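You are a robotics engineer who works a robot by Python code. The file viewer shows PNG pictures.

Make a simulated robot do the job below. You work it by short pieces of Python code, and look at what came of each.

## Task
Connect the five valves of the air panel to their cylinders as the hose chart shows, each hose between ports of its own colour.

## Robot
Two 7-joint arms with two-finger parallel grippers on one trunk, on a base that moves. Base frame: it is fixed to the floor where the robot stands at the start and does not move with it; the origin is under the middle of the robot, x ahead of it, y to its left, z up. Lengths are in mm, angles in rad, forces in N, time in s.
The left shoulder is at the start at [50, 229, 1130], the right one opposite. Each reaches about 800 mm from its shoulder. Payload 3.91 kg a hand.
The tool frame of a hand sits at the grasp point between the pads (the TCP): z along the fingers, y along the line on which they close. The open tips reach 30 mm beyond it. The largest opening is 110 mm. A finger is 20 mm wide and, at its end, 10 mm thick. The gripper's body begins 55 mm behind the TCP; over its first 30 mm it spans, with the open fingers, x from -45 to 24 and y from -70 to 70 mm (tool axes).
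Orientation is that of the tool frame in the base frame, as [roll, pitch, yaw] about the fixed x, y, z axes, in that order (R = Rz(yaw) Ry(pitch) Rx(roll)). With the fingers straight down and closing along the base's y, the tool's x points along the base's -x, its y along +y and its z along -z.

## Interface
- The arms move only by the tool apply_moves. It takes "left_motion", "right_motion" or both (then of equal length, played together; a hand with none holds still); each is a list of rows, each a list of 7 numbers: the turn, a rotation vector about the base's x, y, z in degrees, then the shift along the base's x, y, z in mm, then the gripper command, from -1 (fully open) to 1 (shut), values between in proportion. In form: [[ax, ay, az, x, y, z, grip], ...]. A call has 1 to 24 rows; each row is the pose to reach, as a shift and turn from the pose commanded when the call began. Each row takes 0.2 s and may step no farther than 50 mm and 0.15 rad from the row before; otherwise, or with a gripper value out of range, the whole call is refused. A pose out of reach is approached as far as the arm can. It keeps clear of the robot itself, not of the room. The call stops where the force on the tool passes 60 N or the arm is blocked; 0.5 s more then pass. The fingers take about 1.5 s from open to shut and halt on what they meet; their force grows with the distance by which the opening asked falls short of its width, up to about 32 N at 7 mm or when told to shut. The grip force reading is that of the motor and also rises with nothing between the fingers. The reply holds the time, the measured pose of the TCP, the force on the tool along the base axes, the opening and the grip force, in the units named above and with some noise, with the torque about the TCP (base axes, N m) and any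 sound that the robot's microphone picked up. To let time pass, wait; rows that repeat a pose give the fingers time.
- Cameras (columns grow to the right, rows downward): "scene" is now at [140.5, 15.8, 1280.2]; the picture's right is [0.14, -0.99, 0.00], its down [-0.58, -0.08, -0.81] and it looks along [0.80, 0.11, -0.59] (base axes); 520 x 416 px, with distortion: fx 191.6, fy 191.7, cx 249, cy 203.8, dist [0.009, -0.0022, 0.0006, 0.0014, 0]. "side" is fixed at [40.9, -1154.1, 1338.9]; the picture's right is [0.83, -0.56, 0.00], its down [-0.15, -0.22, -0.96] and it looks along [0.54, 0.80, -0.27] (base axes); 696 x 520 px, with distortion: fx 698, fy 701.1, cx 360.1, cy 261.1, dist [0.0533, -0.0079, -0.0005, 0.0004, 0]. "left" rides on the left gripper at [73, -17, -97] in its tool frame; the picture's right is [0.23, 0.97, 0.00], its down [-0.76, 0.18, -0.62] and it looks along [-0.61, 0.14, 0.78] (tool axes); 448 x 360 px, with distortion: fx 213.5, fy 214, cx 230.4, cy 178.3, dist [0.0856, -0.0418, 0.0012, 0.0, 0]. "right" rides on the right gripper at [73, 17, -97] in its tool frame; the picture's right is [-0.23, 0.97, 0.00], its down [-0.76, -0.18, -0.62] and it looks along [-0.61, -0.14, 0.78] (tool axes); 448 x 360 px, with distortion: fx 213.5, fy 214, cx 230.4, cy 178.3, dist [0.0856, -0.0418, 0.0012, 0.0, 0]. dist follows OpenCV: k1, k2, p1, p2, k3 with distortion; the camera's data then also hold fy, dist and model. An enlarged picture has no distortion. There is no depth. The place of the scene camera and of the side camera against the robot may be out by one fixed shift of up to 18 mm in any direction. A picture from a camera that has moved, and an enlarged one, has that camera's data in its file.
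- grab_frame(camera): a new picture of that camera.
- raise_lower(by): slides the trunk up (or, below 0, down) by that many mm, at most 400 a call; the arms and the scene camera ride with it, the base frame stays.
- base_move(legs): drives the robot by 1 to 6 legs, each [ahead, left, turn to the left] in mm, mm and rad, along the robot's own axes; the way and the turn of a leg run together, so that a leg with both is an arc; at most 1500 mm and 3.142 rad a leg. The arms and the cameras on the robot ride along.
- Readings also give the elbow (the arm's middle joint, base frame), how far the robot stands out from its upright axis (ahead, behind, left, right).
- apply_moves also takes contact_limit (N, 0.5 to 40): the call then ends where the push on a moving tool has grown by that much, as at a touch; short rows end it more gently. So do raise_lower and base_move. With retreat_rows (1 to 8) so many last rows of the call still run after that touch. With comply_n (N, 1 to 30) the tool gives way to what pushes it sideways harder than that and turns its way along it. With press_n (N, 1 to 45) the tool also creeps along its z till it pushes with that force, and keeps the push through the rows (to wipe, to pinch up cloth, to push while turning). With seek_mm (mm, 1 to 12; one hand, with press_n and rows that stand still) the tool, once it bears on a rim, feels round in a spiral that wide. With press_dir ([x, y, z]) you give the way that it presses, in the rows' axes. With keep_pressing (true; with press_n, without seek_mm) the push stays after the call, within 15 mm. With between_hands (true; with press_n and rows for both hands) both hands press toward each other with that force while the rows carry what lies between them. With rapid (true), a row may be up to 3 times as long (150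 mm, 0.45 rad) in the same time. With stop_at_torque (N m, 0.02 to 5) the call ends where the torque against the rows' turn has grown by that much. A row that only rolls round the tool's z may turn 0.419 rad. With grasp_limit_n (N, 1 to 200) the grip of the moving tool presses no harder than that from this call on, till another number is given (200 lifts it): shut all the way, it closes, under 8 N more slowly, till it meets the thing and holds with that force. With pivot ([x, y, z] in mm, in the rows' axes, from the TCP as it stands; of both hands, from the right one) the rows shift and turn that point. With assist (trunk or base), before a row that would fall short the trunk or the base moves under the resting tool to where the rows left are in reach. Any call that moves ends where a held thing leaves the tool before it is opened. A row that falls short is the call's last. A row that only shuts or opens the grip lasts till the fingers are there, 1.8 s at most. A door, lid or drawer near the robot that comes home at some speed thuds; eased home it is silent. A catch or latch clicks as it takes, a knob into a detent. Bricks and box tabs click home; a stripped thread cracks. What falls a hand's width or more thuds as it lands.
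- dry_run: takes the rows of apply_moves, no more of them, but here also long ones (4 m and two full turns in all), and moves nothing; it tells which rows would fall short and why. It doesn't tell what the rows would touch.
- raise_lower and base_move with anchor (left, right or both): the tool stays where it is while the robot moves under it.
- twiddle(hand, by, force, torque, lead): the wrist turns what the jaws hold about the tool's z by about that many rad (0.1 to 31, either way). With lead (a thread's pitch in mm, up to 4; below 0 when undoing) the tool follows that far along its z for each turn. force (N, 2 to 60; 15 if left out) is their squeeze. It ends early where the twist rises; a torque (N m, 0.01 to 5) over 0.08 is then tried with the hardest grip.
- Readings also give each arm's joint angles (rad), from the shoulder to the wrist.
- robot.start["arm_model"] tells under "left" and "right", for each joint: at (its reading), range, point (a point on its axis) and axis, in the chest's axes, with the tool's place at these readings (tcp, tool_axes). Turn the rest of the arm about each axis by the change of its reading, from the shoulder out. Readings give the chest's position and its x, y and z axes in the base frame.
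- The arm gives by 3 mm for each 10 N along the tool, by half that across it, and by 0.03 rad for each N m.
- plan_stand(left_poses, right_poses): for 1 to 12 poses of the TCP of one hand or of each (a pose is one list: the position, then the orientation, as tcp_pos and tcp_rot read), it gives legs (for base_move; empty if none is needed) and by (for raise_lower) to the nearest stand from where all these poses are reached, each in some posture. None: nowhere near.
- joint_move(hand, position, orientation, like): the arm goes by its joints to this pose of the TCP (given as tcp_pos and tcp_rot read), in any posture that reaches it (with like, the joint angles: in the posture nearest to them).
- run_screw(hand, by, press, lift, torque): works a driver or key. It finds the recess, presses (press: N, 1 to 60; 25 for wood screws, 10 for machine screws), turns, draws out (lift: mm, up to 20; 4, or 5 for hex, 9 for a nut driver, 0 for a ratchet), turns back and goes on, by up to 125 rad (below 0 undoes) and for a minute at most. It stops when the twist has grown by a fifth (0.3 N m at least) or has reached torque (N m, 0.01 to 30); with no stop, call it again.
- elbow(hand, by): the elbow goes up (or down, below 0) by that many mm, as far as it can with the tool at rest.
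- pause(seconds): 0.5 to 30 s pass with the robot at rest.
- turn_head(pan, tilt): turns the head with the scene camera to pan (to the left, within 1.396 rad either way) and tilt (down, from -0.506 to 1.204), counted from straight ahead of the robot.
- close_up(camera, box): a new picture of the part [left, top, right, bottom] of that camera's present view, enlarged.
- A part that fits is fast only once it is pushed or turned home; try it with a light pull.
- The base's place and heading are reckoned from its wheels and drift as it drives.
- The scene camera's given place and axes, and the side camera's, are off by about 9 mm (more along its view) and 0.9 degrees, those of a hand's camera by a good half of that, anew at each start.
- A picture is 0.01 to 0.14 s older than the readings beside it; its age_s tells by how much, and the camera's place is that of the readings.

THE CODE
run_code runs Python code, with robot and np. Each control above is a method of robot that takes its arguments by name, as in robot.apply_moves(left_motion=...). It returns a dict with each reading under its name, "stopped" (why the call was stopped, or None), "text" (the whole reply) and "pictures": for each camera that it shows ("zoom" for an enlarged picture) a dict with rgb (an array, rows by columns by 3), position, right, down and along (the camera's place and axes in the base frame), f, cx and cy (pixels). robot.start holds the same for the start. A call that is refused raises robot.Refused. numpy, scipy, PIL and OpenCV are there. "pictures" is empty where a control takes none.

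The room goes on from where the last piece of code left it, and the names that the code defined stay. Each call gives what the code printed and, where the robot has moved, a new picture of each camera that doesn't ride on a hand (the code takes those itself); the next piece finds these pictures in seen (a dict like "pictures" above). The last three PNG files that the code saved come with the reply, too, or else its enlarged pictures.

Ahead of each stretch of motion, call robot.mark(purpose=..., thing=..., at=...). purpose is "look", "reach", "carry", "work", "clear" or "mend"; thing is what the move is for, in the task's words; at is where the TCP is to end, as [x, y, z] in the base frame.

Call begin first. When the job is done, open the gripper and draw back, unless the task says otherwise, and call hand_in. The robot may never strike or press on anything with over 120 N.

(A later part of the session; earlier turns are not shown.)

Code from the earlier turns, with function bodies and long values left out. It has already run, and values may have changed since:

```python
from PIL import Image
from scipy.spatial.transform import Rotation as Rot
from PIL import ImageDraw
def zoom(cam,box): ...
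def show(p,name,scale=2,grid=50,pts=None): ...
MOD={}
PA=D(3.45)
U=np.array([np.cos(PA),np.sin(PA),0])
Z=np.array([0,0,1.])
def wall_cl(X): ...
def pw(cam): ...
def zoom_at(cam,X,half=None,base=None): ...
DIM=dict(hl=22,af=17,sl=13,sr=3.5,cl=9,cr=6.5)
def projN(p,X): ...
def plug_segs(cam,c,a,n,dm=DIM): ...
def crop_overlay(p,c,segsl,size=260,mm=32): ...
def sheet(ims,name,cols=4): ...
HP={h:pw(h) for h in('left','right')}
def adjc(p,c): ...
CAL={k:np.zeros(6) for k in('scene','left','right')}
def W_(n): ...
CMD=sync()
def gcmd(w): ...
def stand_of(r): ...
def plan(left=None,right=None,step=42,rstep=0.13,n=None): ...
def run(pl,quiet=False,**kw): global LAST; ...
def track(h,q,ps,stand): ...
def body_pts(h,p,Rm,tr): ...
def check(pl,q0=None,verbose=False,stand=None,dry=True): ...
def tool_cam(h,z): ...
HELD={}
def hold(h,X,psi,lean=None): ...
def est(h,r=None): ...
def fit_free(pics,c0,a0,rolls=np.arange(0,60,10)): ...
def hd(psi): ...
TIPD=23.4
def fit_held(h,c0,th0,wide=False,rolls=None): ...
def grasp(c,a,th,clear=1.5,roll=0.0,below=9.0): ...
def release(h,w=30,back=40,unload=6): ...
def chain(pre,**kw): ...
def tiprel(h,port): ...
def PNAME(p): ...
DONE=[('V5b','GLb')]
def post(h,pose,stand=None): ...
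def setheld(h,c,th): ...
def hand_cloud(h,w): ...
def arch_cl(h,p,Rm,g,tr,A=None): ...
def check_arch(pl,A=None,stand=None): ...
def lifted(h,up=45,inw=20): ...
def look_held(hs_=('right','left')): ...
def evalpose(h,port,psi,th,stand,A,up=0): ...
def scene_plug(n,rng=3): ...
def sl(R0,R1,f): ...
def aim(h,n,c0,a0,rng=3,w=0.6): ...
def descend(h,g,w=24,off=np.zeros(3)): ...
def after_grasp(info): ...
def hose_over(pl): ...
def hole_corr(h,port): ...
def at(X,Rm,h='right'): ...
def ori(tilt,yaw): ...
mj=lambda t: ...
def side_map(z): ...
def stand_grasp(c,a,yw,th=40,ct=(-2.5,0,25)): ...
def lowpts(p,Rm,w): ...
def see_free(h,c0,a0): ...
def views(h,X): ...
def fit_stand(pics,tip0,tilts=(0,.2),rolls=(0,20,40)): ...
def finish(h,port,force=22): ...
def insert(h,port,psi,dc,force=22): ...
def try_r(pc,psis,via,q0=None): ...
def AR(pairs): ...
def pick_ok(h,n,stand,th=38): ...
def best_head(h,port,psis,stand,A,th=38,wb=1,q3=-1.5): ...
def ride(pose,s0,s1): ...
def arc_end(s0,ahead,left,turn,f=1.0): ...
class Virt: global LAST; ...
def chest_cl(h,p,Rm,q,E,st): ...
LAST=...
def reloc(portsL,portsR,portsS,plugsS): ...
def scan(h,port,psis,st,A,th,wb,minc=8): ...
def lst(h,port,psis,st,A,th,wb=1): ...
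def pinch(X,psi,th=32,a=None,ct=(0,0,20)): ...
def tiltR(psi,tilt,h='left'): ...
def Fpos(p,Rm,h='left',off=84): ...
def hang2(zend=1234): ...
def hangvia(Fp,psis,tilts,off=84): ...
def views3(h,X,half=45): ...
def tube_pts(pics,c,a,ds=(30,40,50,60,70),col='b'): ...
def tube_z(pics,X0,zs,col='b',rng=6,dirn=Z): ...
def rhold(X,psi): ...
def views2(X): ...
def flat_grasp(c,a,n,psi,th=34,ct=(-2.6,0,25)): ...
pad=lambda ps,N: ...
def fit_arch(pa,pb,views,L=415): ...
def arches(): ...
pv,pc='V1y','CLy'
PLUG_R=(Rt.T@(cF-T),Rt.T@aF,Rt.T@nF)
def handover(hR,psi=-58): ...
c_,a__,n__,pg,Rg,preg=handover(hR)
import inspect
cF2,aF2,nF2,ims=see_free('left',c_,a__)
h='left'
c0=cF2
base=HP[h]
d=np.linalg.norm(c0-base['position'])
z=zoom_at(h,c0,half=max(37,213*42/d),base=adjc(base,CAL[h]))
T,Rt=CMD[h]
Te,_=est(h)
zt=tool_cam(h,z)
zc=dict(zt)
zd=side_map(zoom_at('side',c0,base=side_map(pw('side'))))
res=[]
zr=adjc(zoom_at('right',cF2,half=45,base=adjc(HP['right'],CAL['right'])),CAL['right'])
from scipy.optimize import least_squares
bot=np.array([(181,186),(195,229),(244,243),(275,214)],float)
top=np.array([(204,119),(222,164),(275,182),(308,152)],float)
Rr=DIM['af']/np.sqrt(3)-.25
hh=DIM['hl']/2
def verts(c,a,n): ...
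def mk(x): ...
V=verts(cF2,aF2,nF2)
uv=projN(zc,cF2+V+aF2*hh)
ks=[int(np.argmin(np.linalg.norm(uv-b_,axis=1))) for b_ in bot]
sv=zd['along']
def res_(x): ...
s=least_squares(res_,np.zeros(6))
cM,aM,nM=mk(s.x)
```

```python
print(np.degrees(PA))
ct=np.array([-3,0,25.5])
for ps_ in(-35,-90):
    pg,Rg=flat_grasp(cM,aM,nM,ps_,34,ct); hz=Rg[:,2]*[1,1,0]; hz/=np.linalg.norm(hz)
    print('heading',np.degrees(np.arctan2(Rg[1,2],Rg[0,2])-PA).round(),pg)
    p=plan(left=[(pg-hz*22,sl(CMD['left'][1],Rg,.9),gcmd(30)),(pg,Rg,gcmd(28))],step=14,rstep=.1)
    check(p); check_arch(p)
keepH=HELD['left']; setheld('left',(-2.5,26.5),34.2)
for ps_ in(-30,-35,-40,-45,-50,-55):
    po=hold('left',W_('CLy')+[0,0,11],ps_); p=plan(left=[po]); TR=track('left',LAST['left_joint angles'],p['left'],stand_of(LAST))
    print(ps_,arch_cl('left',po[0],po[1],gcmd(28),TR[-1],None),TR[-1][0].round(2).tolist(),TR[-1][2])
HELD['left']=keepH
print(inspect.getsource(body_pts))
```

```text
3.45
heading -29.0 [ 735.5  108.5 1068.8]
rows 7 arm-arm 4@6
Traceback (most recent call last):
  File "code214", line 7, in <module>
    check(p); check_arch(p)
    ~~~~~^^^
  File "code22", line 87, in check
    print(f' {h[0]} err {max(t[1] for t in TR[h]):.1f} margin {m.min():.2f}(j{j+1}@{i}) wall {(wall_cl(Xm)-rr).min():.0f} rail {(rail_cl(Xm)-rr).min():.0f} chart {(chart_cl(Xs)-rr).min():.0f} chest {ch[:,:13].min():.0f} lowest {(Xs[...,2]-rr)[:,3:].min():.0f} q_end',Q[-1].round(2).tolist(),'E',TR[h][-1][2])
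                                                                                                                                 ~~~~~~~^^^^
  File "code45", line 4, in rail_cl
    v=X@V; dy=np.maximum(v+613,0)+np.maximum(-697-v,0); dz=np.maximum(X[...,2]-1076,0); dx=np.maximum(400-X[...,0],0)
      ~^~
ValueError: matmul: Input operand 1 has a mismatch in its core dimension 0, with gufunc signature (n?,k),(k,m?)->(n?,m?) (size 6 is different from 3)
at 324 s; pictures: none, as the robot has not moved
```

```python
import types,dis
def gl(code):
    s=set(i.argval for i in dis.get_instructions(code) if i.opname in('LOAD_GLOBAL',))
    for c in code.co_consts:
        if isinstance(c,types.CodeType): s|=gl(c)
    return s
G_=globals(); use={}
for n_,f_ in list(G_.items()):
    if isinstance(f_,types.FunctionType) and f_.__code__.co_filename.startswith('code'):
        for g_ in gl(f_.__code__): use.setdefault(g_,[]).append(n_)
for k in ['V','Rr','hh','mk','top','bot','s','res','uv','ks','sv','d','z','h','base','T','Rt','Te','zt','zc','zd','zr','c0','c1','ct','p','f','r','verts','k','dd','dz']:
    if k in use: print(k,use[k])
print(U if 'U' in G_ else None); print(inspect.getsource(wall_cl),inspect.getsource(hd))
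```

```text
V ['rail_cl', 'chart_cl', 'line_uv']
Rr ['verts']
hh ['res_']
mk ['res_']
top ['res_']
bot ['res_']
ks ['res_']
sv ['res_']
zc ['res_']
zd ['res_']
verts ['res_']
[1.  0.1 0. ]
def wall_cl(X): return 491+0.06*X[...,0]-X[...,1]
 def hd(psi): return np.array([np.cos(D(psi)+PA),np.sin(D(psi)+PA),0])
at 324 s; pictures: none, as the robot has not moved
```

```python
V=np.cross(Z,U); print(U.round(4).tolist(),V.round(4).tolist())
ct=np.array([-3,0,25.5])
for ps_ in(-35,-90):
    pg,Rg=flat_grasp(cM,aM,nM,ps_,34,ct); hz=Rg[:,2]*[1,1,0]; hz/=np.linalg.norm(hz)
    print('heading',np.degrees(np.arctan2(Rg[1,2],Rg[0,2])-PA).round(),pg)
    p=plan(left=[(pg-hz*22,sl(CMD['left'][1],Rg,.9),gcmd(30)),(pg,Rg,gcmd(28))],step=14,rstep=.1)
    check(p); check_arch(p)
keepH=HELD['left']; setheld('left',(-2.5,26.5),34.2)
for ps_ in(-30,-35,-40,-45,-50,-55):
    po=hold('left',W_('CLy')+[0,0,11],ps_); p=plan(left=[po]); TR=track('left',LAST['left_joint angles'],p['left'],stand_of(LAST))
    print(ps_,arch_cl('left',po[0],po[1],gcmd(28),TR[-1],None),TR[-1][0].round(2).tolist(),TR[-1][2])
HELD['left']=keepH
```

```text
[0.9982, 0.0602, 0.0] [-0.0602, 0.9982, 0.0]
heading -29.0 [ 735.5  108.5 1068.8]
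rows 7 arm-arm 4@6
 l err 1.4 margin 0.01(j4@4) wall 13 rail 647 chart 135 chest 117 lowest 1069 q_end [1.07, 1.24, -1.37, 2.47, -2.58, 0.79, 0.92] E [ 429.3  425.3 1199.3]
 dry: every row is in reach
 arch l [102, 112, 116, 110, 102, 90, 85] (85, 'fing', 'V5b-GLb')
heading -90.0 [ 751.5  119.6 1068.4]
rows 9 arm-arm 4@8
 l err 0.1 margin 0.30(j4@0) wall 14 rail 654 chart 135 chest 183 lowest 1068 q_end [1.18, 1.1, -1.33, 1.82, -0.86, 1.05, -1.23] E [ 474.3  412.9 1196.6]
 dry: every row is in reach
 arch l [92, 81, 71, 64, 58, 52, 50, 54, 55] (50, 'body', 'V2b-LSb')
-30 (43, 'fing', 'V5b-GLb') [0.48, 0.98, -1.01, 2.11, -2.75, 0.62, 0.63] [ 425.6  384.6 1091. ]
-35 (44, 'fing', 'V5b-GLb') [0.66, 1.04, -1.2, 2.08, -2.66, 0.5, 0.6] [ 439.   397.6 1119.9]
-40 (45, 'fing', 'V5b-GLb') [0.78, 1.07, -1.32, 2.04, -2.5, 0.4, 0.46] [ 447.1  403.6 1137.9]
-45 (45, 'body', 'V2y-LSy') [0.91, 1.08, -1.45, 2.0, -2.25, 0.31, 0.22] [ 455.8  407.3 1154. ]
-50 (37, 'body', 'V2y-LSy') [1.01, 1.09, -1.56, 1.95, -1.86, 0.26, -0.16] [ 464.3  408.9 1166.9]
-55 (28, 'body', 'V2y-LSy') [1.01, 1.08, -1.53, 1.9, -1.46, 0.31, -0.61] [ 466.6  407.9 1165.9]
at 324 s; pictures: scene, side
```

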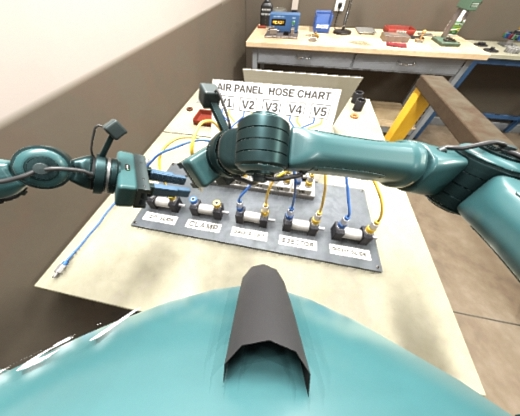

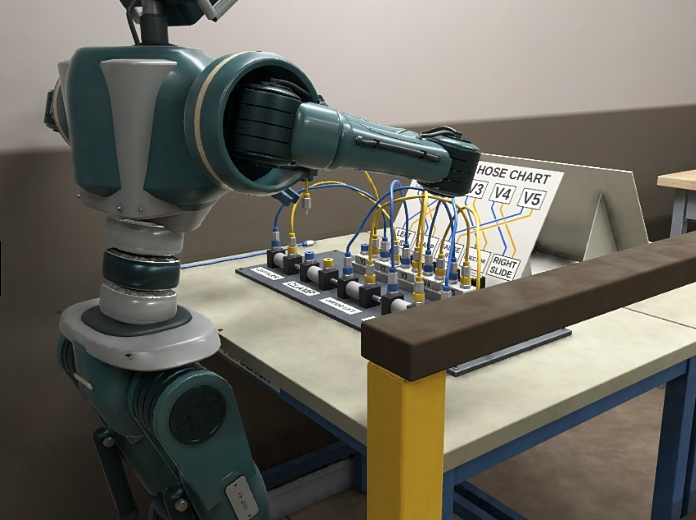

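```python
sh_=np.array([28,-4,-4.])
cN=cM+sh_; pg,Rg=flat_grasp(cN,aM,nM,-35,34,ct); hz=Rg[:,2]*[1,1,0]; hz/=np.linalg.norm(hz)
hR=(CMD['right'][0]+sh_,CMD['right'][1],1.0)
pl=plan(left=[(pg-hz*26,Rg,gcmd(30))],right=[hR],step=14,rstep=.075)
check(pl,verbose=False); check_arch(pl)
for p,Rm,g in pl['left']: print(p)
print(MOD['left']['lo'],MOD['left']['hi'])
p2={'left':pl['left']+[(pg,Rg,0)],'right':pl['right']+[hR]}; check(p2,verbose=True)
```

```text
rows 8 arm-arm 22@7
 l err 0.3 margin 0.07(j4@7) wall 14 rail 653 chart 135 chest 126 lowest 1067 q_end [1.05, 1.25, -1.36, 2.44, -2.57, 0.76, 0.89] E [ 424.9  426.  1199. ]
 r err 0.0 margin 0.41(j5@0) wall 416 rail 182 chart 135 chest 118 lowest 1113 q_end [1.32, 0.28, -1.4, 1.96, -2.41, 1.04, 0.82] E [ 754.1 -343.3 1179.7]
 dry: every row is in reach
 arch l [98, 101, 105, 106, 100, 93, 87, 85] (85, 'fing', 'V5b-GLb')
 arch r [85, 81, 78, 74, 71, 67, 64, 63] (63, 'body', 'V5b-GLb')
[ 722.1  144.7 1070.3]
[ 724.8  140.3 1069.5]
[ 727.7  135.8 1068.6]
[ 730.5  131.2 1067.8]
[ 733.3  126.7 1066.9]
[ 736.1  122.2 1066. ]
[ 738.9  117.7 1065.2]
[ 740.1  115.8 1064.8]
[-1.2 -0.4 -2.6  0.  -2.9 -2.  -3. ] [3.  2.6 2.6 2.5 2.9 2.  3. ]
rows 9 arm-arm 4@8
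 l err 0.3 margin 0.07(j4@7) wall 14 rail 641 chart 135 chest 126 lowest 1067 q_end [1.08, 1.16, -1.35, 2.37, -2.55, 0.8, 0.88] E [ 451.9  418.1 1188.7]
     [1.16, 1.44, -1.43, 2.26, -1.36, 0.46, -0.46] 0.0 [ 377.9  434.2 1230.4]
     [1.17, 1.42, -1.45, 2.29, -1.58, 0.43, -0.21] 0.2 [ 381.3  434.  1229.5]
     [1.17, 1.41, -1.46, 2.33, -1.83, 0.44, 0.07] 0.0 [ 386.2  433.7 1227.3]
     [1.15, 1.38, -1.44, 2.36, -2.07, 0.47, 0.33] 0.3 [ 392.3  433.  1223.2]
     [1.11, 1.35, -1.41, 2.39, -2.26, 0.54, 0.54] 0.0 [ 400.   431.9 1217.5]
     [1.09, 1.32, -1.39, 2.41, -2.41, 0.62, 0.71] 0.1 [ 409.3  430.1 1210.6]
     [1.06, 1.27, -1.37, 2.43, -2.53, 0.72, 0.84] 0.0 [ 419.9  427.5 1202.8]
     [1.05, 1.25, -1.36, 2.44, -2.57, 0.76, 0.89] 0.0 [ 424.9  426.  1199. ]
     [1.08, 1.16, -1.35, 2.37, -2.55, 0.8, 0.88] 0.0 [ 451.9  418.1 1188.7]
 r err 0.0 margin 0.41(j5@0) wall 416 rail 182 chart 135 chest 118 lowest 1113 q_end [1.32, 0.28, -1.4, 1.96, -2.41, 1.04, 0.82] E [ 754.1 -343.3 1179.7]
     [1.31, 0.25, -1.4, 2.02, -2.45, 1.11, 0.89] 0.0 [ 754.1 -332.9 1178.4]
     [1.32, 0.26, -1.4, 2.01, -2.45, 1.1, 0.88] 0.0 [ 754.1 -334.6 1178.6]
     [1.32, 0.26, -1.4, 2.0, -2.44, 1.09, 0.87] 0.0 [ 754.1 -336.4 1178.8]
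     [1.32, 0.27, -1.4, 1.99, -2.43, 1.08, 0.86] 0.0 [ 754.1 -338.1 1179. ]
     [1.32, 0.27, -1.4, 1.98, -2.43, 1.07, 0.85] 0.0 [ 754.1 -339.7 1179.2]
     [1.32, 0.28, -1.4, 1.97, -2.42, 1.06, 0.84] 0.0 [ 754.1 -341.2 1179.4]
     [1.32, 0.28, -1.4, 1.96, -2.41, 1.05, 0.83] 0.0 [ 754.1 -342.7 1179.6]
     [1.32, 0.28, -1.4, 1.96, -2.41, 1.04, 0.82] 0.0 [ 754.1 -343.3 1179.7]
     [1.32, 0.28, -1.4, 1.96, -2.41, 1.04, 0.82] 0.0 [ 754.1 -343.3 1179.7]
 dry: every row is in reach
at 324 s; pictures: scene, side
```

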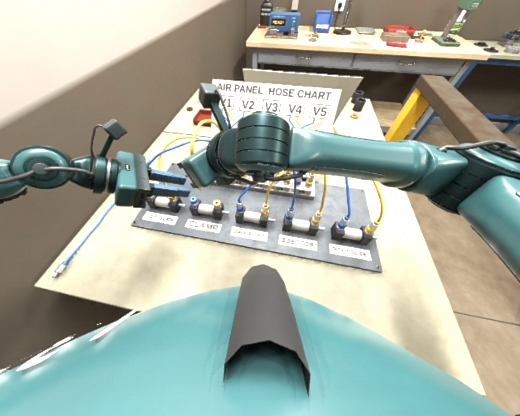

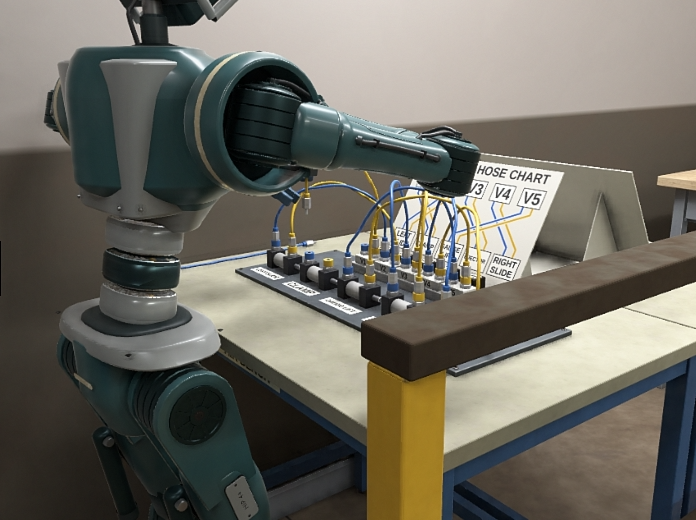

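```python
def boxpts(lo,hi,s=5):
    g=[np.linspace(a,b,int(np.ceil((b-a)/s))+1) for a,b in zip(lo,hi)]; return np.array(np.meshgrid(*g)).reshape(3,-1).T
from scipy.spatial import cKDTree
def hparts(h,w):
    sy=-17 if h=='left' else 17
    return dict(fing=np.r_[boxpts([-10,w/2,-55],[10,w/2+12,30]),boxpts([-10,-w/2-12,-55],[10,-w/2,30])],body=boxpts([-45,-70,-85],[24,70,-55]),body2=boxpts([-48,-70,-130],[35,70,-85]),cam=boxpts([50,sy-25,-125],[98,sy+25,-80]))
def hh_cl(L,Rr_,wl=30,wr=5):
    A=hparts('left',wl);B=hparts('right',wr); o={}
    for a in A:
        t=cKDTree(A[a]@L[1].T+L[0])
        for b in B: o[a+'-'+b]=int(t.query(B[b]@Rr_[1].T+Rr_[0])[0].min())
    return dict(sorted(o.items(),key=lambda kv:kv[1])[:5])
print(hh_cl((pg,Rg),hR)); print(hh_cl((pg,Rg),hR,16,34))
for ps_ in(68,75):
    Xp=hR[0]+hR[1]@[0,0,20]; print(ps_,hh_cl((pg,Rg),rhold(Xp,ps_)))
```

```text
{'body2-body': 1, 'body-body': 2, 'fing-fing': 16, 'body2-body2': 18, 'body-body2': 28}
{'body2-body': 1, 'body-body': 2, 'fing-fing': 5, 'body-fing': 17, 'body2-body2': 18}
68 {'body2-body': 4, 'body-body': 9, 'fing-fing': 17, 'body2-body2': 30, 'body-fing': 32}
75 {'body2-body': 13, 'fing-fing': 18, 'body-body': 18, 'body-fing': 31, 'body2-body2': 39}
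at 324 s; pictures: none, as the robot has not moved
```

```python
pg,Rg=flat_grasp(cM,aM,nM,-88,34,ct); hz=Rg[:,2]*[1,1,0]; hz/=np.linalg.norm(hz)
print(hh_cl((pg,Rg),CMD['right']))
pl=plan(left=[(pg-hz*26,Rg,gcmd(30))],step=14,rstep=.11)
check(pl); check_arch(pl); print([min(hh_cl(p[:2],CMD['right']).values()) for p in pl['left']])
robot.mark(purpose='reach',thing='the free plug of the yellow hose of valve 1',at=pg.round().tolist())
r=run(pl)
CMD['left']=est('left')
def handview(h,c0):
    base=HP[h]; d=np.linalg.norm(c0-base['position']); z=zoom_at(h,c0,half=max(37,213*42/d),base=adjc(base,CAL[h]))
    T,Rt=CMD[h]; Te,_=est(h); zt=tool_cam(h,z); zc=dict(zt); zc['position']=np.array([T[0],T[1],(T[2]+Te[2])/2])+Rt@zt['position']
    for k in('right','down','along'): zc[k]=Rt@zt[k]
    return zc
zc=handview('left',cM); zd=side_map(zoom_at('side',cM,base=side_map(pw('side'))))
cF2,aF2,nF2,ims=fit_free([zc,zd],cM,aM,rolls=np.arange(0,60,10))
sheet(ims+[crop_overlay(zc,cM,plug_segs(zc['position'],cM,aM,nM),400,28)],'a.png',3)
```

```text
{'fing-fing': 15, 'body-fing': 28, 'cam-fing': 54, 'body2-fing': 56, 'cam-cam': 67}
rows 7 arm-arm 23@6
 l err 0.1 margin 0.30(j4@0) wall 14 rail 680 chart 135 chest 183 lowest 1069 q_end [1.17, 1.14, -1.32, 1.78, -0.82, 1.1, -1.29] E [ 463.   417.2 1200. ]
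 dry: every row is in reach
 arch l [93, 82, 73, 65, 58, 50, 47] (47, 'body', 'V2b-LSb')
[32, 31, 30, 29, 29, 29, 30]
t 325.8 stopped: None | base [364.8, -108.5, 0.171] chest [364.0, -109.9, 1252.5]
  l [749.6, 144.9, 1068.1] F [-0.2, 0.2, 0.0] w 30.9 g 0.1 q [1.15, 1.13, -1.29, 1.78, -0.83, 1.1, -1.28] E [464.8, 417.5, 1197.6]
   ["left joints allow a turn about the tool's z of: [1.745, -4.712]"]
   err l [ 1.   0.7 -0.4] [0.2, -0.06, 0.46]
fit [ 751.6  100.7 1052.8] [-0.006, -0.008, -1.0] [0.57, -0.82, 0.0] offs [-0.5  0.3] -7.48856764875556
at 326 s; pictures: scene, side, a.png
```

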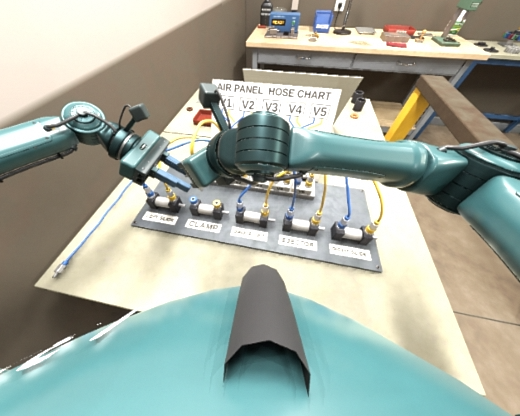

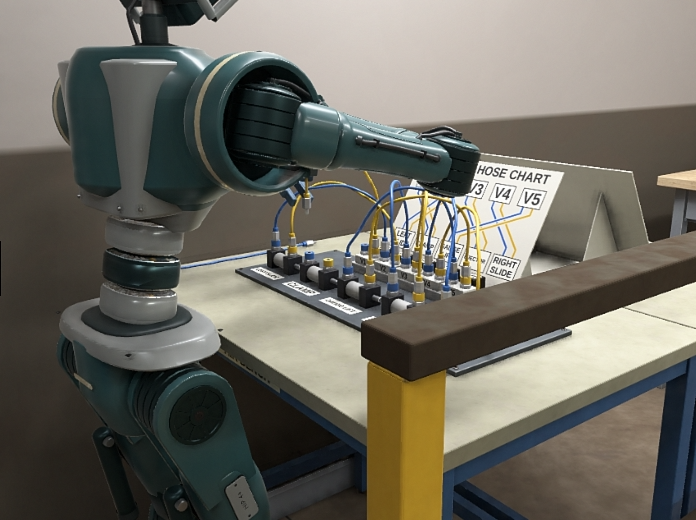

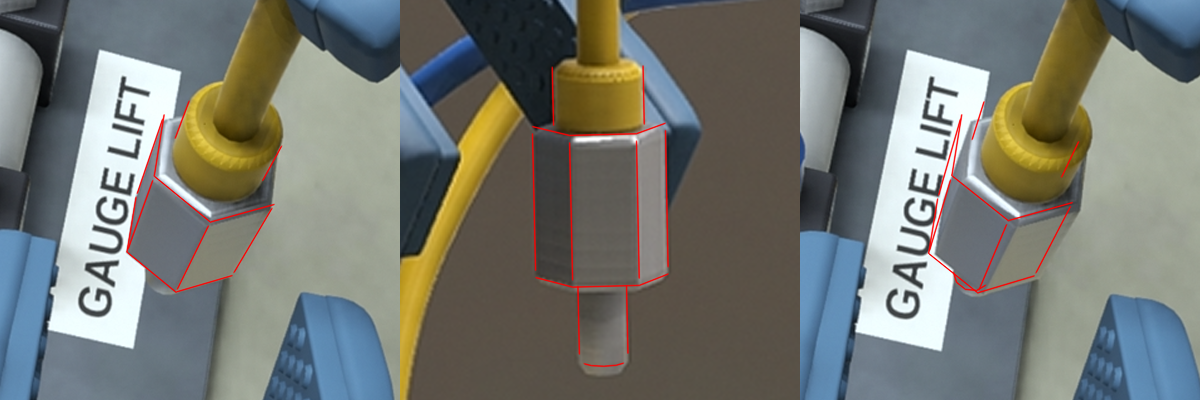

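```python
cG=.65*cF2+.35*cM; aG=.65*aF2+.35*aM; aG/=np.linalg.norm(aG)
pg,Rg=flat_grasp(cG,aG,nF2,-88,34,ct); p0,R0=CMD['left']
rows=[(p0+(pg-p0)*f,sl(R0,Rg,min(1,f*1.5)),gcmd(28)) for f in(.35,.7,.92,1)]+[(pg,Rg,1.0)]*2
robot.mark(purpose='reach',thing='the free plug of the yellow hose of valve 1',at=pg.round().tolist())
r=run({'left':rows})
c,a,im=fit_held('left',ct,34,wide=True); sheet([im],'a.png',1)
print(LAST['right_gripper_width'])
```

```text
t 328.0 stopped: None | base [364.8, -108.5, 0.171] chest [364.0, -109.9, 1252.5]
  l [751.1, 120.1, 1068.1] F [0.0, 0.4, 0.1] w 14.8 g 31.6 q [1.15, 1.1, -1.3, 1.83, -0.87, 1.05, -1.23] E [473.2, 412.1, 1191.7]
   ["left joints allow a turn about the tool's z of: [1.92, -4.712]"]
   err l [ 0.7  0.4 -0.5] [0.18, 0.11, -0.12]
 held l c [-3.3  0.2 25.2] tilt 33.1 yaw -0.3 roll 30.0 score 3.39 tip [-22.9   0.1  38. ]
4.8
at 328 s; pictures: scene, side, a.png
```

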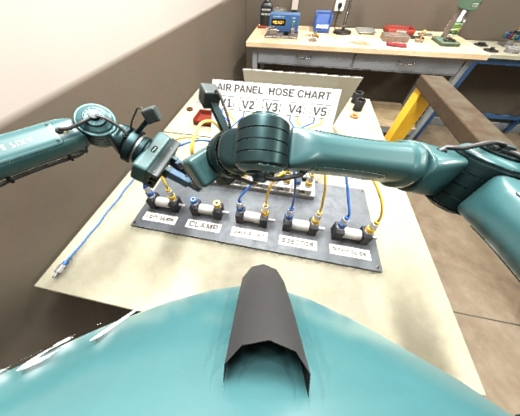

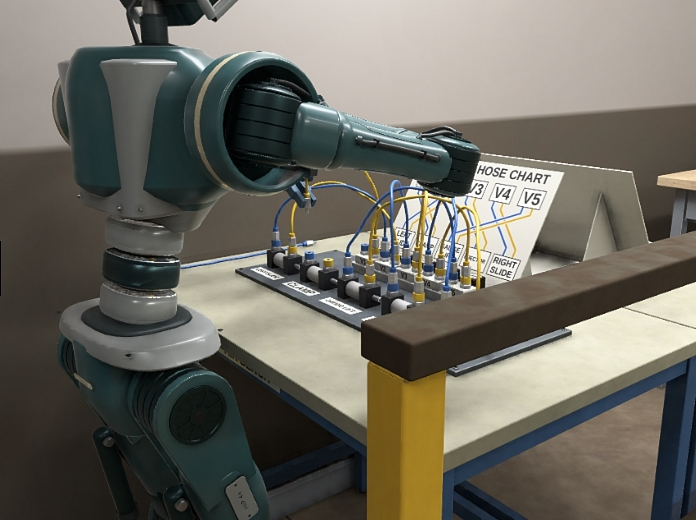

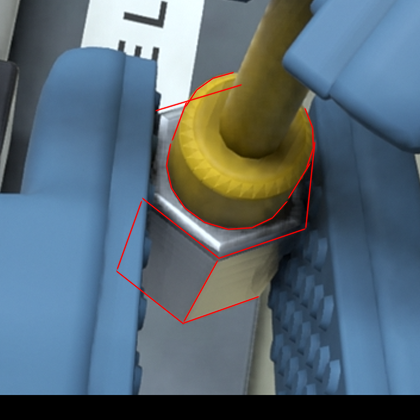

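```python
T,Rt=est('left'); print('expected',Rt.T@(cF2-T),Rt.T@aF2)
setheld('left',(-3.0,25.0),33.5)
psi=-48
hovL=hold('left',W_(pc)+[0,0,TIPD+18],psi)
pR,RR=CMD['right']; hzr=RR[:,2]*[1,1,0]; hzr/=np.linalg.norm(hzr)
waitR=pinch([690,-20,1000],82,36)+(gcmd(30),)
pre={'right':[(pR,RR,gcmd(34))]*2+[(pR-hzr*16,RR,gcmd(34)),(pR-hzr*42,RR,gcmd(34))]}
m1=hold('left',[768,99,1030],-62)
pl=chain(pre,left=[m1,hovL],right=[(pR-hzr*75+[-12,0,-8],sl(RR,waitR[1],.2),gcmd(34)),waitR],step=26,rstep=.1)
check(pl); check_arch(pl)
print([min(hh_cl(a_[:2],b_[:2],16,34).values()) for a_,b_ in zip(pl['left'],pl['right'])])
for a_,b_ in zip(pl['left'],pl['right']): print(a_[0],round(np.degrees(np.arctan2(a_[1][1,2],a_[1][0,2])-PA)),b_[0])
```

```text
expected [-2.   1.  24.8] [-0.8 -0.   0.6]
rows 13 arm-arm 4@0
 l err 0.2 margin 0.42(j4@9) wall 27 rail 647 chart 135 chest 197 lowest 983 q_end [1.06, 1.12, -1.54, 2.03, -2.01, 0.31, 0.04] E [ 459.6  413.3 1177.4]
 r err 0.0 margin 0.16(j4@8) wall 415 rail 51 chart 135 chest 70 lowest 1015 q_end [1.16, 0.77, -1.65, 2.27, -2.36, 0.59, 0.4] E [ 700.3 -487.4 1155.5]
 dry: every row is in reach
 arch l [57, 57, 57, 57, 58, 62, 65, 68, 69, 66, 57, 49, 47] (47, 'body', 'V2y-LSy')
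 arch r [86, 86, 89, 86, 87, 93, 95, 94, 94, 93, 87, 81, 79] (79, 'body', 'V3b-EJb')
[11, 11, 21, 37, 43, 54, 65, 72, 77, 86, 97, 98, 97]
[ 750.6  120.  1069.1] -89 [ 744.8   90.5 1121.8]
[ 750.6  120.  1069.1] -89 [ 744.8   90.5 1121.8]
[ 750.6  120.  1069.1] -89 [ 737.6   76.2 1121.8]
[ 750.6  120.  1069.1] -89 [ 726.    53.  1121.8]
[ 750.7  119.7 1068.9] -87 [ 719.7   47.  1121.2]
[ 751.3  118.9 1066.8] -81 [ 705.2   32.8 1117.6]
[ 752.6  117.9 1062.7] -76 [ 697.1   15.9 1109.3]
[ 754.5  116.9 1056.8] -70 [ 693.5    1.  1095.1]
[ 756.9  115.8 1049.5] -64 [ 691.3  -10.8 1077.9]
[ 761.7  114.6 1037.3] -59 [ 689.9  -20.2 1059.3]
[ 772.   113.3 1014.6] -54 [ 689.1  -27.9 1039.9]
[782.5 112.3 991.9] -50 [ 688.7  -33.9 1020.2]
[787.  111.8 982.3] -48 [ 688.7  -36.1 1011.8]
at 328 s; pictures: scene, side
```

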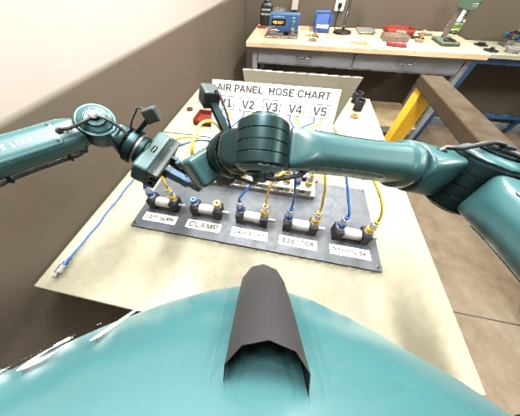

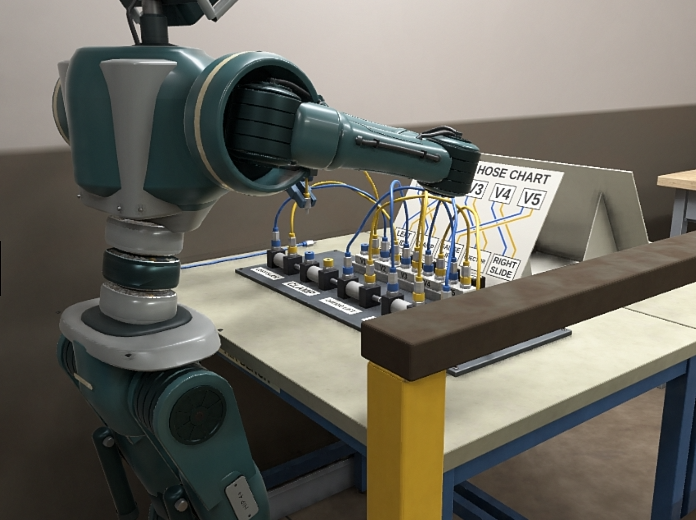

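```python
setheld('left',(-2.7,25.0),33.5)
hovL=hold('left',W_(pc)+[0,0,TIPD+18],psi); waitR=pinch([695,-8,1000],82,36)+(gcmd(30),)
pl=chain(pre,left=[m1,hovL],right=[(pR-hzr*70+[-12,0,-8],sl(RR,waitR[1],.2),gcmd(34)),waitR],step=26,rstep=.1)
robot.mark(purpose='carry',thing='yellow plug to port '+PNAME(pc),at=hovL[0].round().tolist())
r=run(pl)
o=look_held(('left',)); dc,im=hole_corr('left',pc); sheet([im],'b.png',1); print(tiprel('left',pc))
```

```text
t 331.6 stopped: None | base [364.8, -108.5, 0.171] chest [363.7, -109.4, 1256.0]
  l [786.3, 112.2, 983.6] F [0.9, 0.1, 0.3] w 14.8 g 31.7 q [1.03, 1.11, -1.51, 2.02, -1.98, 0.32, 0.01] E [460.2, 413.8, 1175.2]
  r [694.2, -25.4, 1012.6] F [0.1, 0.1, 0.1] w 30.1 g 0.0 q [1.14, 0.73, -1.63, 2.23, -2.32, 0.58, 0.36] E [704.6, -478.0, 1152.1]
   ["left joints allow a turn about the tool's z of: [4.014, -3.84]", "right joints allow a turn about the tool's z of: [3.491, -4.189]"]
   err l [0.8 0.1 1.2] [0.1, 0.35, -0.13]
   err r [ 2.2 -0.7  0.2] [0.27, 0.31, 0.64]
 held l c [-3.2  0.1 25. ] tilt 33.0 yaw -0.4 roll 29.0 score 4.06 tip [-22.9  -0.1  37.7]
 hole corr [-0.5 -1.   0. ] score 5.78 reading corr [-0.1 -0.2]
[-0.2  0.2 19.3]
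at 332 s; pictures: scene, side, a.png, b.png
```

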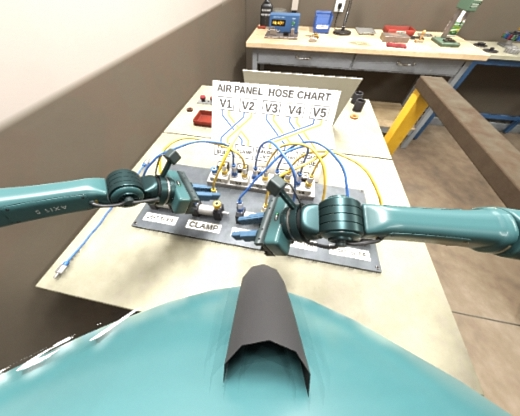

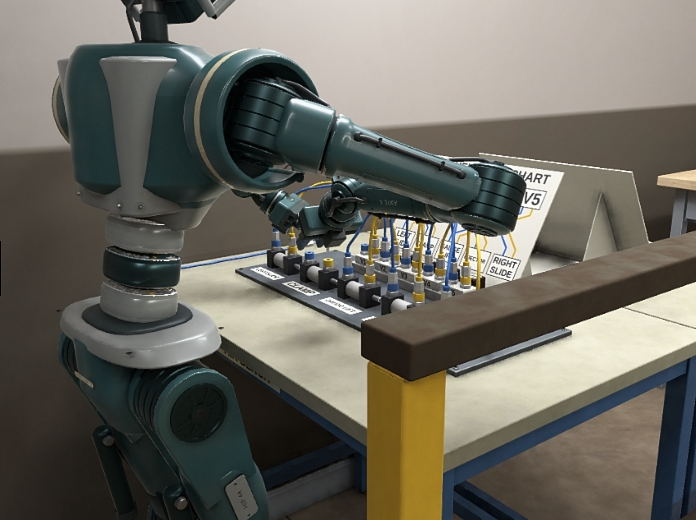

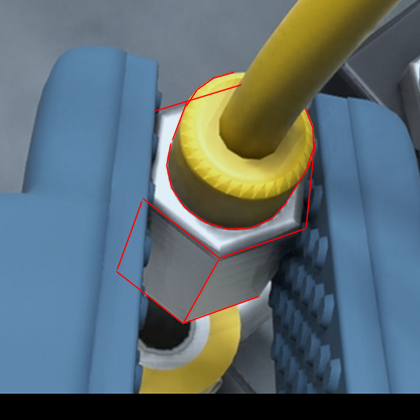

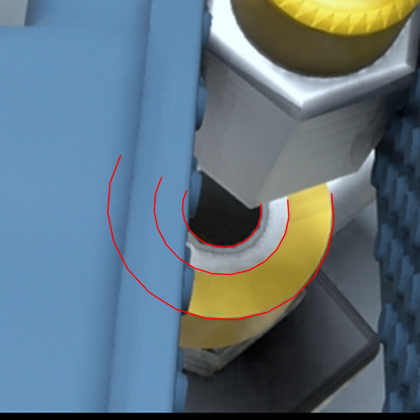

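```python
ok=insert('left',pc,psi,dc); print(ok)
if ok: DONE.append(('V1y','CLy'))
sheet([zoom_at('side',W_(pc)+[0,0,10],base=side_map(pw('side')))['rgb']],'a.png',1)
```

```text
t 333.6 stopped: stopped in row 6 (left hand): the force on the tool changed by as much as was asked; the commanded pose now lies on the row's line, as far along as the tool got | base [364.8, -108.5, 0.171] chest [364.9, -109.7, 1250.9]
  l [786.5, 109.3, 957.8] F [-0.2, -0.1, -0.4] w 14.8 g 32.0 q [1.02, 1.09, -1.56, 1.98, -2.03, 0.26, 0.02] E [465.3, 411.1, 1167.7]
   ["left joints allow a turn about the tool's z of: [4.014, -3.84]", "stopped in row 6 (left hand): the force on the tool changed by as much as was asked; the commanded pose now lies on the row's line, as far along as the tool got"]
   err l [0.7 0.3 3.2] [-0.02, 0.11, -0.34]
 tip rel [-0.2 -1.8 -6.1]
t 335.2 stopped: None | base [364.8, -108.4, 0.171] chest [360.2, -109.4, 1252.1]
  l [786.6, 111.1, 951.2] F [-5.4, 2.3, 21.7] w 14.8 g 32.3 q [1.0, 1.08, -1.57, 1.95, -2.02, 0.21, -0.01] E [462.8, 409.5, 1163.7]
   ["left joints allow a turn about the tool's z of: [3.84, -4.014]", 'heard: snap']
 tip rel [  0.4  -1.5 -12.5]
t 336.3 stopped: None | base [364.9, -108.5, 0.171] chest [365.1, -109.7, 1251.5]
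  l [785.0, 110.5, 951.0] F [2.8, -2.5, -5.1] w 14.8 g 31.8 q [1.0, 1.08, -1.55, 1.96, -2.02, 0.26, 0.01] E [467.0, 408.8, 1160.9]
   ["left joints allow a turn about the tool's z of: [4.014, -3.316]"]
   rose 0.2
 tip rel [ -0.4  -1.8 -12.9]
True
at 336 s; pictures: scene, side, a.png
```

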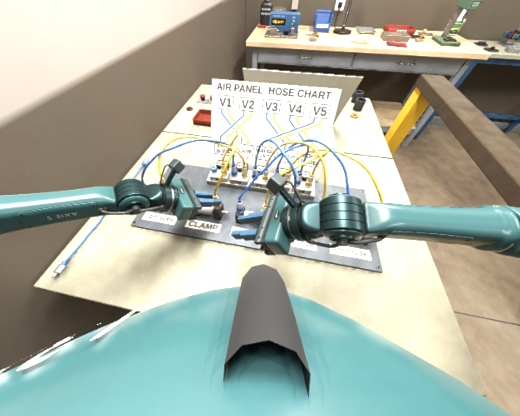

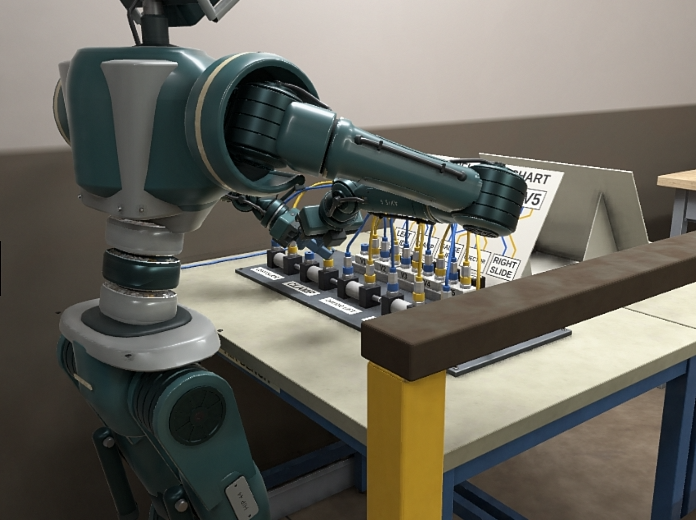

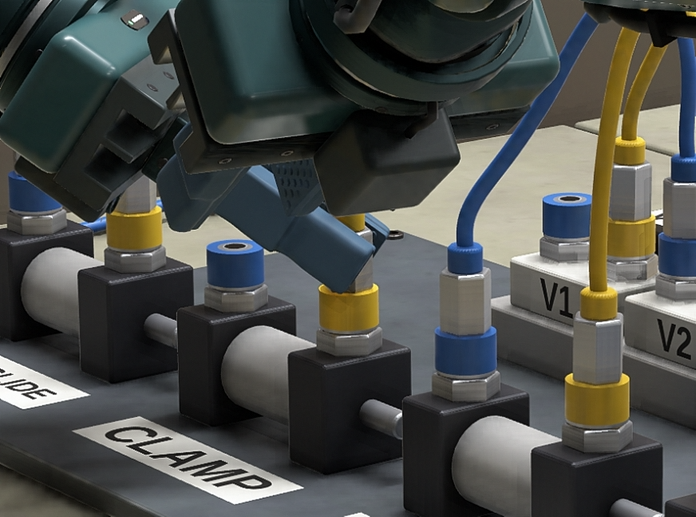

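```python
c10,a10,im=scene_plug('H10N'); print(c10,a10.round(3).tolist(),W_('H10F'),'v',c10@V)
S2=adjc(pw('scene'),CAL['scene'])
z=adjc(zoom('scene',[10,150,190,294]),CAL['scene'])
def draw(p,lines,name=None,scale=2):
    im=Image.fromarray(p['rgb']); w,h=im.size; im=im.resize((int(w*scale),int(h*scale)),Image.BICUBIC); d=ImageDraw.Draw(im)
    for L,col in lines:
        uv=(projN(p,np.array(L,float))+.5)*scale; d.line([tuple(u) for u in uv],fill=col)
    if name: im.save(name)
    return np.array(im)
draw(z,[([U*u+V*v+Z*848.7 for u in np.arange(500,1200,50)],col) for v,col in((480,(255,0,0)),(497,(0,255,0)))],'a.png')
Sd=side_map(pw('side')); T,Rt=est('right')
zs=side_map(zoom_at('side',T+Rt@[0,0,-80],half=70,base=Sd))
def boxl(T,Rt,lo,hi,col):
    out=[]
    for ax in range(3):
        o=[k for k in range(3) if k!=ax]
        for i in(lo,hi):
            for j in(lo,hi):
                a=np.zeros(3);a[o[0]]=i[o[0]];a[o[1]]=j[o[1]];b=a.copy();a[ax]=lo[ax];b[ax]=hi[ax]; out.append(([T+Rt@a,T+Rt@b],col))
    return out
draw(zs,boxl(T,Rt,(-45,-70,-85),(24,70,-55),(255,0,0)),'b.png',1.5)
zq=adjc(zoom_at('scene',T+Rt@[0,0,-80],half=70,base=S2),CAL['scene']); draw(zq,boxl(T,Rt,(-45,-70,-85),(24,70,-55),(255,0,0)),'c.png',2)
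```

```text
scene H10N [-0.1  0.4  0. ] 0.1
[526.2 450.4 857. ] [-0.998, -0.066, 0.0] [967.6 480.7 857. ] v 417.8787914759877
at 336 s; pictures: a.png, b.png, c.png
```

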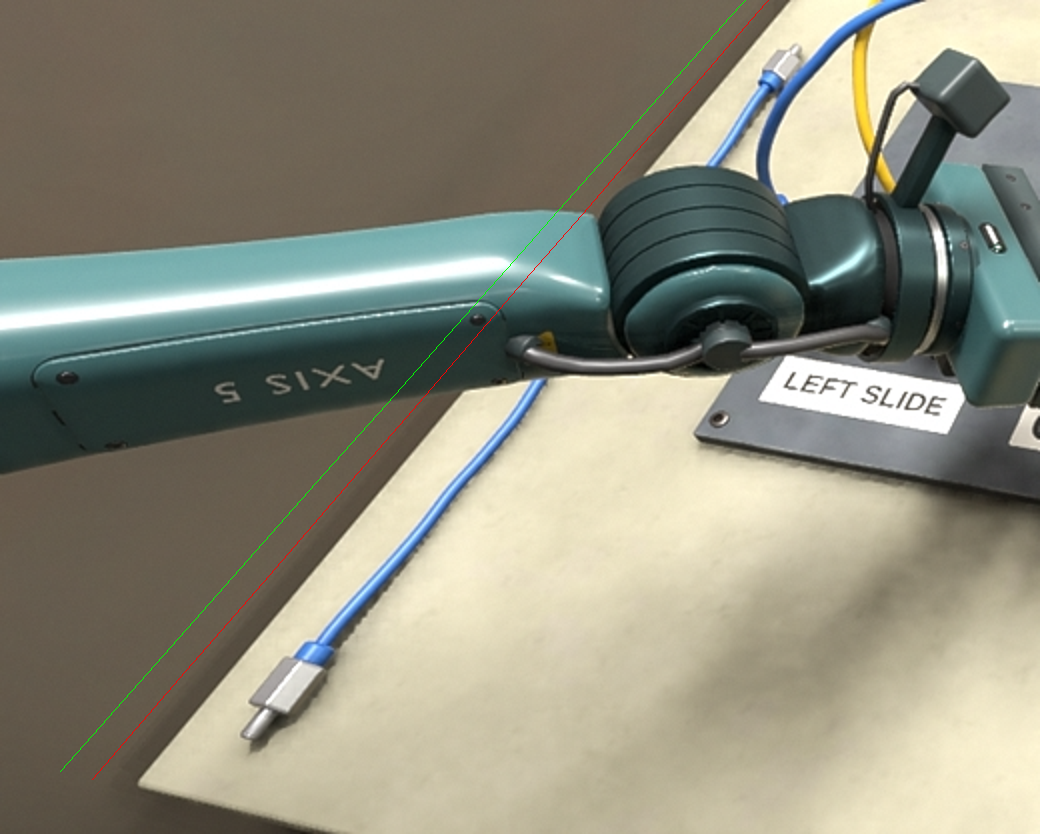

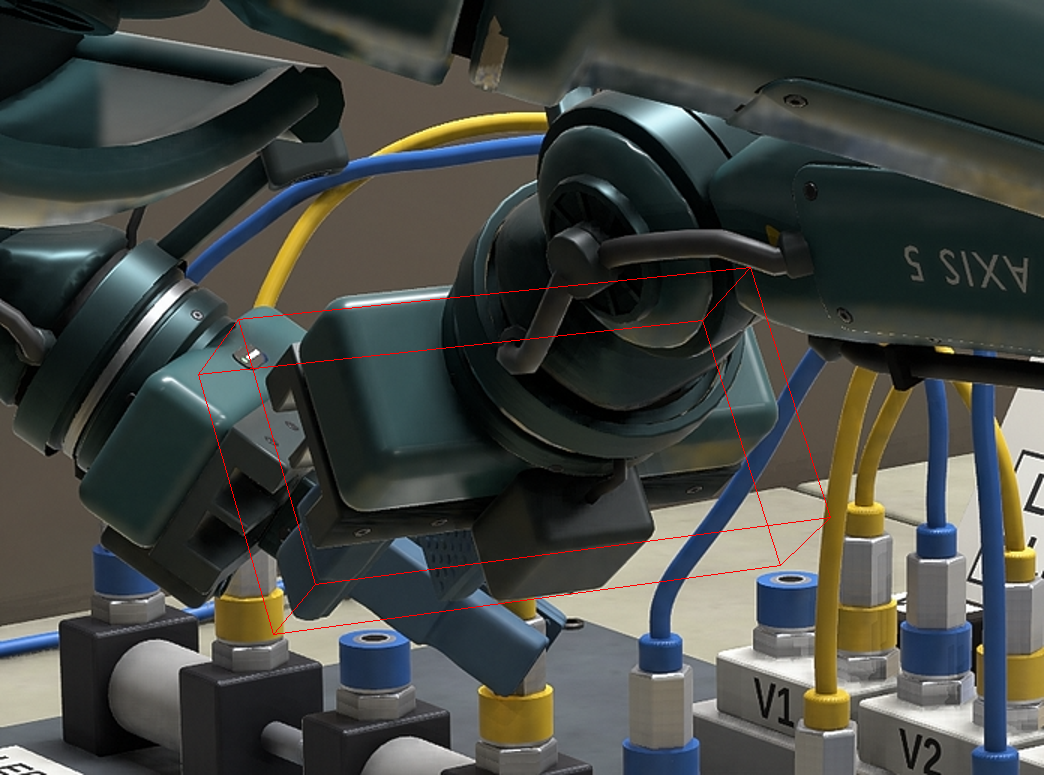

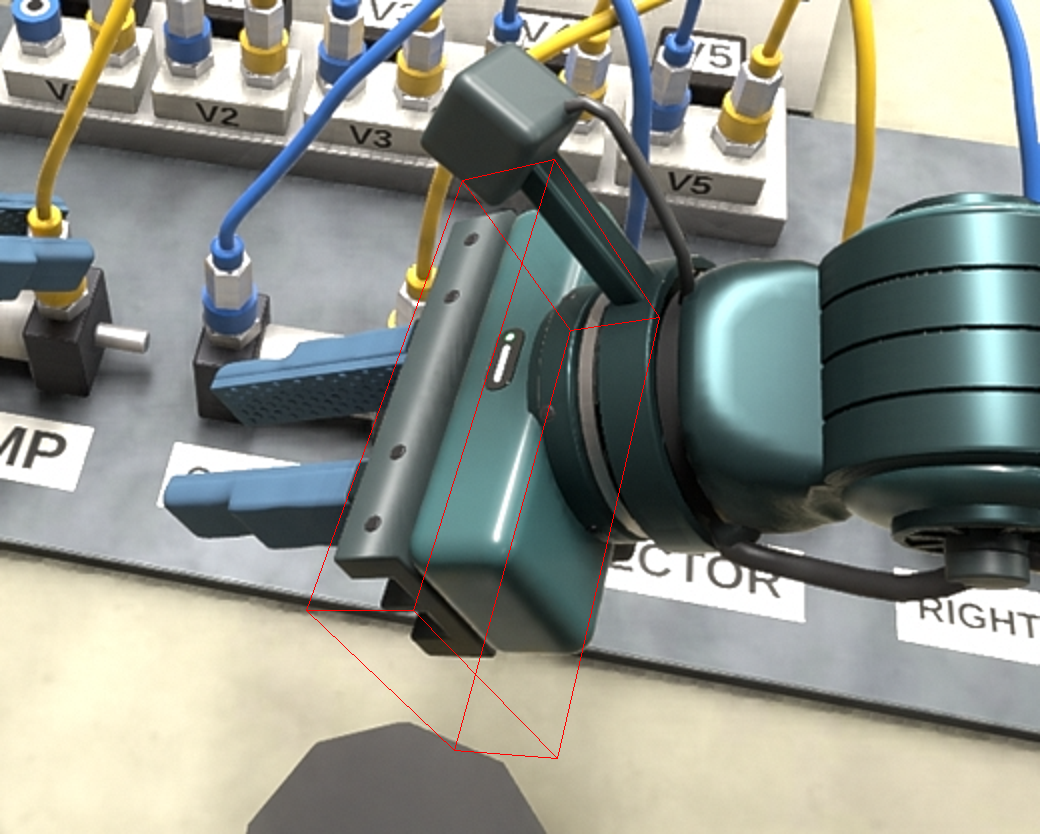

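```python
for ro in(0,5,-5):
    g=grasp(c10,a10,35,clear=1.6,roll=ro,below=8.5); print(ro,g[0],g[1][:,2].round(2),'wrist',g[0]-190*g[1][:,2])
    P=np.r_[boxpts([-45,-57,-100],[24,57,-55],10)]@g[1].T+g[0]; print('   body v max',(P@V).max().round(),post('left',g))
```

```text
0 [543.1 451.5 880.7] [-0.6 -0.  -0.8] wrist [ 651.8  458.6 1036.3]
   body v max 475.0 n 10 m 0.46 q [1.24, 1.32, -1.88, 1.44, -1.56, 1.55, 0.03] E [ 411.2  430.8 1214.4]
5 [543.  453.5 880.6] [-0.6 -0.1 -0.8] wrist [ 650.8  474.2 1035.6]
   body v max 486.0 n 10 m 0.47 q [1.26, 1.31, -1.91, 1.39, -1.48, 1.54, -0.08] E [ 413.6  430.6 1215.2]
-5 [543.2 449.4 880.6] [-0.6  0.  -0.8] wrist [ 652.9  443.1 1035.6]
   body v max 470.0 n 10 m 0.46 q [1.41, 1.3, -2.11, 1.49, -1.58, 1.5, 0.13] E [ 420.3  430.7 1225.8]
at 336 s; pictures: none, as the robot has not moved
```

```python
g=grasp(c10,a10,35,clear=1.9,roll=-4,below=8.5)
pre,out=release('left',w=28,back=36,unload=3)
hov=(g[0]+[0,-2,32],g[1],gcmd(25)); R0=CMD['left'][1]
ways=[out,(np.array([700,200,985.]),sl(R0,g[1],.3),gcmd(28)),(np.array([615,330,975.]),sl(R0,g[1],.68),gcmd(26)),(np.array([556,425,940.]),sl(R0,g[1],.95),gcmd(25)),hov]
pl=chain({'left':pre},left=ways,step=36,rstep=.125)
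check(pl,verbose=True); check_arch(pl)
for p,Rm,g_ in pl['left']: print(p,int(((boxpts([-45,-57,-100],[24,57,-55],20)@Rm.T+p)@V).max()),end='; ')
```

```text
rows 20 arm-arm 94@0
 l err 0.1 margin 0.31(j4@8) wall 12 rail 646 chart 135 chest 188 lowest 929 q_end [1.16, 1.38, -1.68, 1.56, -1.65, 1.67, 0.12] E [ 392.4  432.9 1218.3]
     [0.99, 1.08, -1.55, 1.96, -2.03, 0.25, 0.01] 0.0 [ 465.4  408.  1162.2]
     [0.99, 1.08, -1.55, 1.96, -2.03, 0.25, 0.01] 0.0 [ 465.4  408.  1162.2]
     [0.99, 1.08, -1.55, 1.96, -2.03, 0.25, 0.01] 0.0 [ 465.4  408.  1162.2]
     [1.02, 1.12, -1.57, 2.0, -1.99, 0.26, -0.02] 0.0 [ 456.7  413.6 1172.2]
     [1.08, 1.22, -1.59, 2.08, -1.88, 0.29, -0.08] 0.0 [ 434.2  423.7 1192.5]
     [1.11, 1.28, -1.58, 2.13, -1.89, 0.42, 0.01] 0.1 [ 420.5  428.  1202.9]
     [1.14, 1.32, -1.57, 2.17, -1.86, 0.55, 0.07] 0.0 [ 410.2  430.6 1211.5]
     [1.17, 1.36, -1.56, 2.2, -1.82, 0.68, 0.12] 0.0 [ 401.9  432.2 1218.4]
     [1.2, 1.39, -1.55, 2.21, -1.77, 0.81, 0.15] 0.0 [ 394.2  433.4 1224.1]
     [1.23, 1.42, -1.55, 2.2, -1.72, 0.93, 0.16] 0.0 [ 386.1  434.2 1229. ]
     [1.25, 1.44, -1.55, 2.18, -1.67, 1.05, 0.17] 0.0 [ 378.4  434.6 1233. ]
     [1.26, 1.47, -1.55, 2.15, -1.64, 1.16, 0.17] 0.0 [ 371.8  434.8 1235.9]
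     [1.27, 1.48, -1.55, 2.11, -1.61, 1.27, 0.17] 0.0 [ 367.   434.8 1237.8]
     [1.27, 1.49, -1.55, 2.05, -1.59, 1.37, 0.17] 0.0 [ 364.2  434.7 1238.6]
     [1.27, 1.49, -1.56, 1.99, -1.59, 1.47, 0.17] 0.0 [ 363.6  434.7 1238.5]
     [1.26, 1.49, -1.58, 1.92, -1.59, 1.55, 0.17] 0.0 [ 364.7  434.7 1237.4]
     [1.24, 1.47, -1.6, 1.84, -1.61, 1.62, 0.16] 0.0 [ 368.6  434.6 1234.7]
     [1.22, 1.45, -1.63, 1.73, -1.63, 1.67, 0.15] 0.0 [ 376.2  434.4 1230.1]
     [1.18, 1.41, -1.67, 1.62, -1.65, 1.68, 0.13] 0.0 [ 386.7  433.6 1222.7]
     [1.16, 1.38, -1.68, 1.56, -1.65, 1.67, 0.12] 0.0 [ 392.4  432.9 1218.3]
 dry: every row is in reach
 arch l [7, 11, 11, 10, 25, 46, 57, 64, 66, 76, 77, 77, 80, 84, 89, 99, 116, 134, 153, 162] (7, 'fing', 'V1y-CLy')
[786.9 110.2 948.3] 181; [786.9 110.2 948.3] 181; [786.9 110.2 948.3] 181; [779.9 117.1 959.6] 188; [761.6 135.6 977.4] 207; [745.7 151.4 980.9] 221; [730.6 166.3 983.3] 233; [715.8 181.7 984.6] 246; [700.7 199.1 985. ] 260; [685.2 219.5 984.6] 276; [669.5 242.6 983.5] 295; [653.8 267.3 981.7] 315; [638.1 292.8 979.3] 336; [622.5 318.1 976.5] 356; [607.  342.6 973. ] 376; [591.1 367.7 966.6] 396; [575.4 392.7 957.3] 417; [560.7 416.9 945. ] 438; [547.8 439.5 924.5] 460; [543.2 447.8 912.9] 469;
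at 336 s; pictures: scene, side
```

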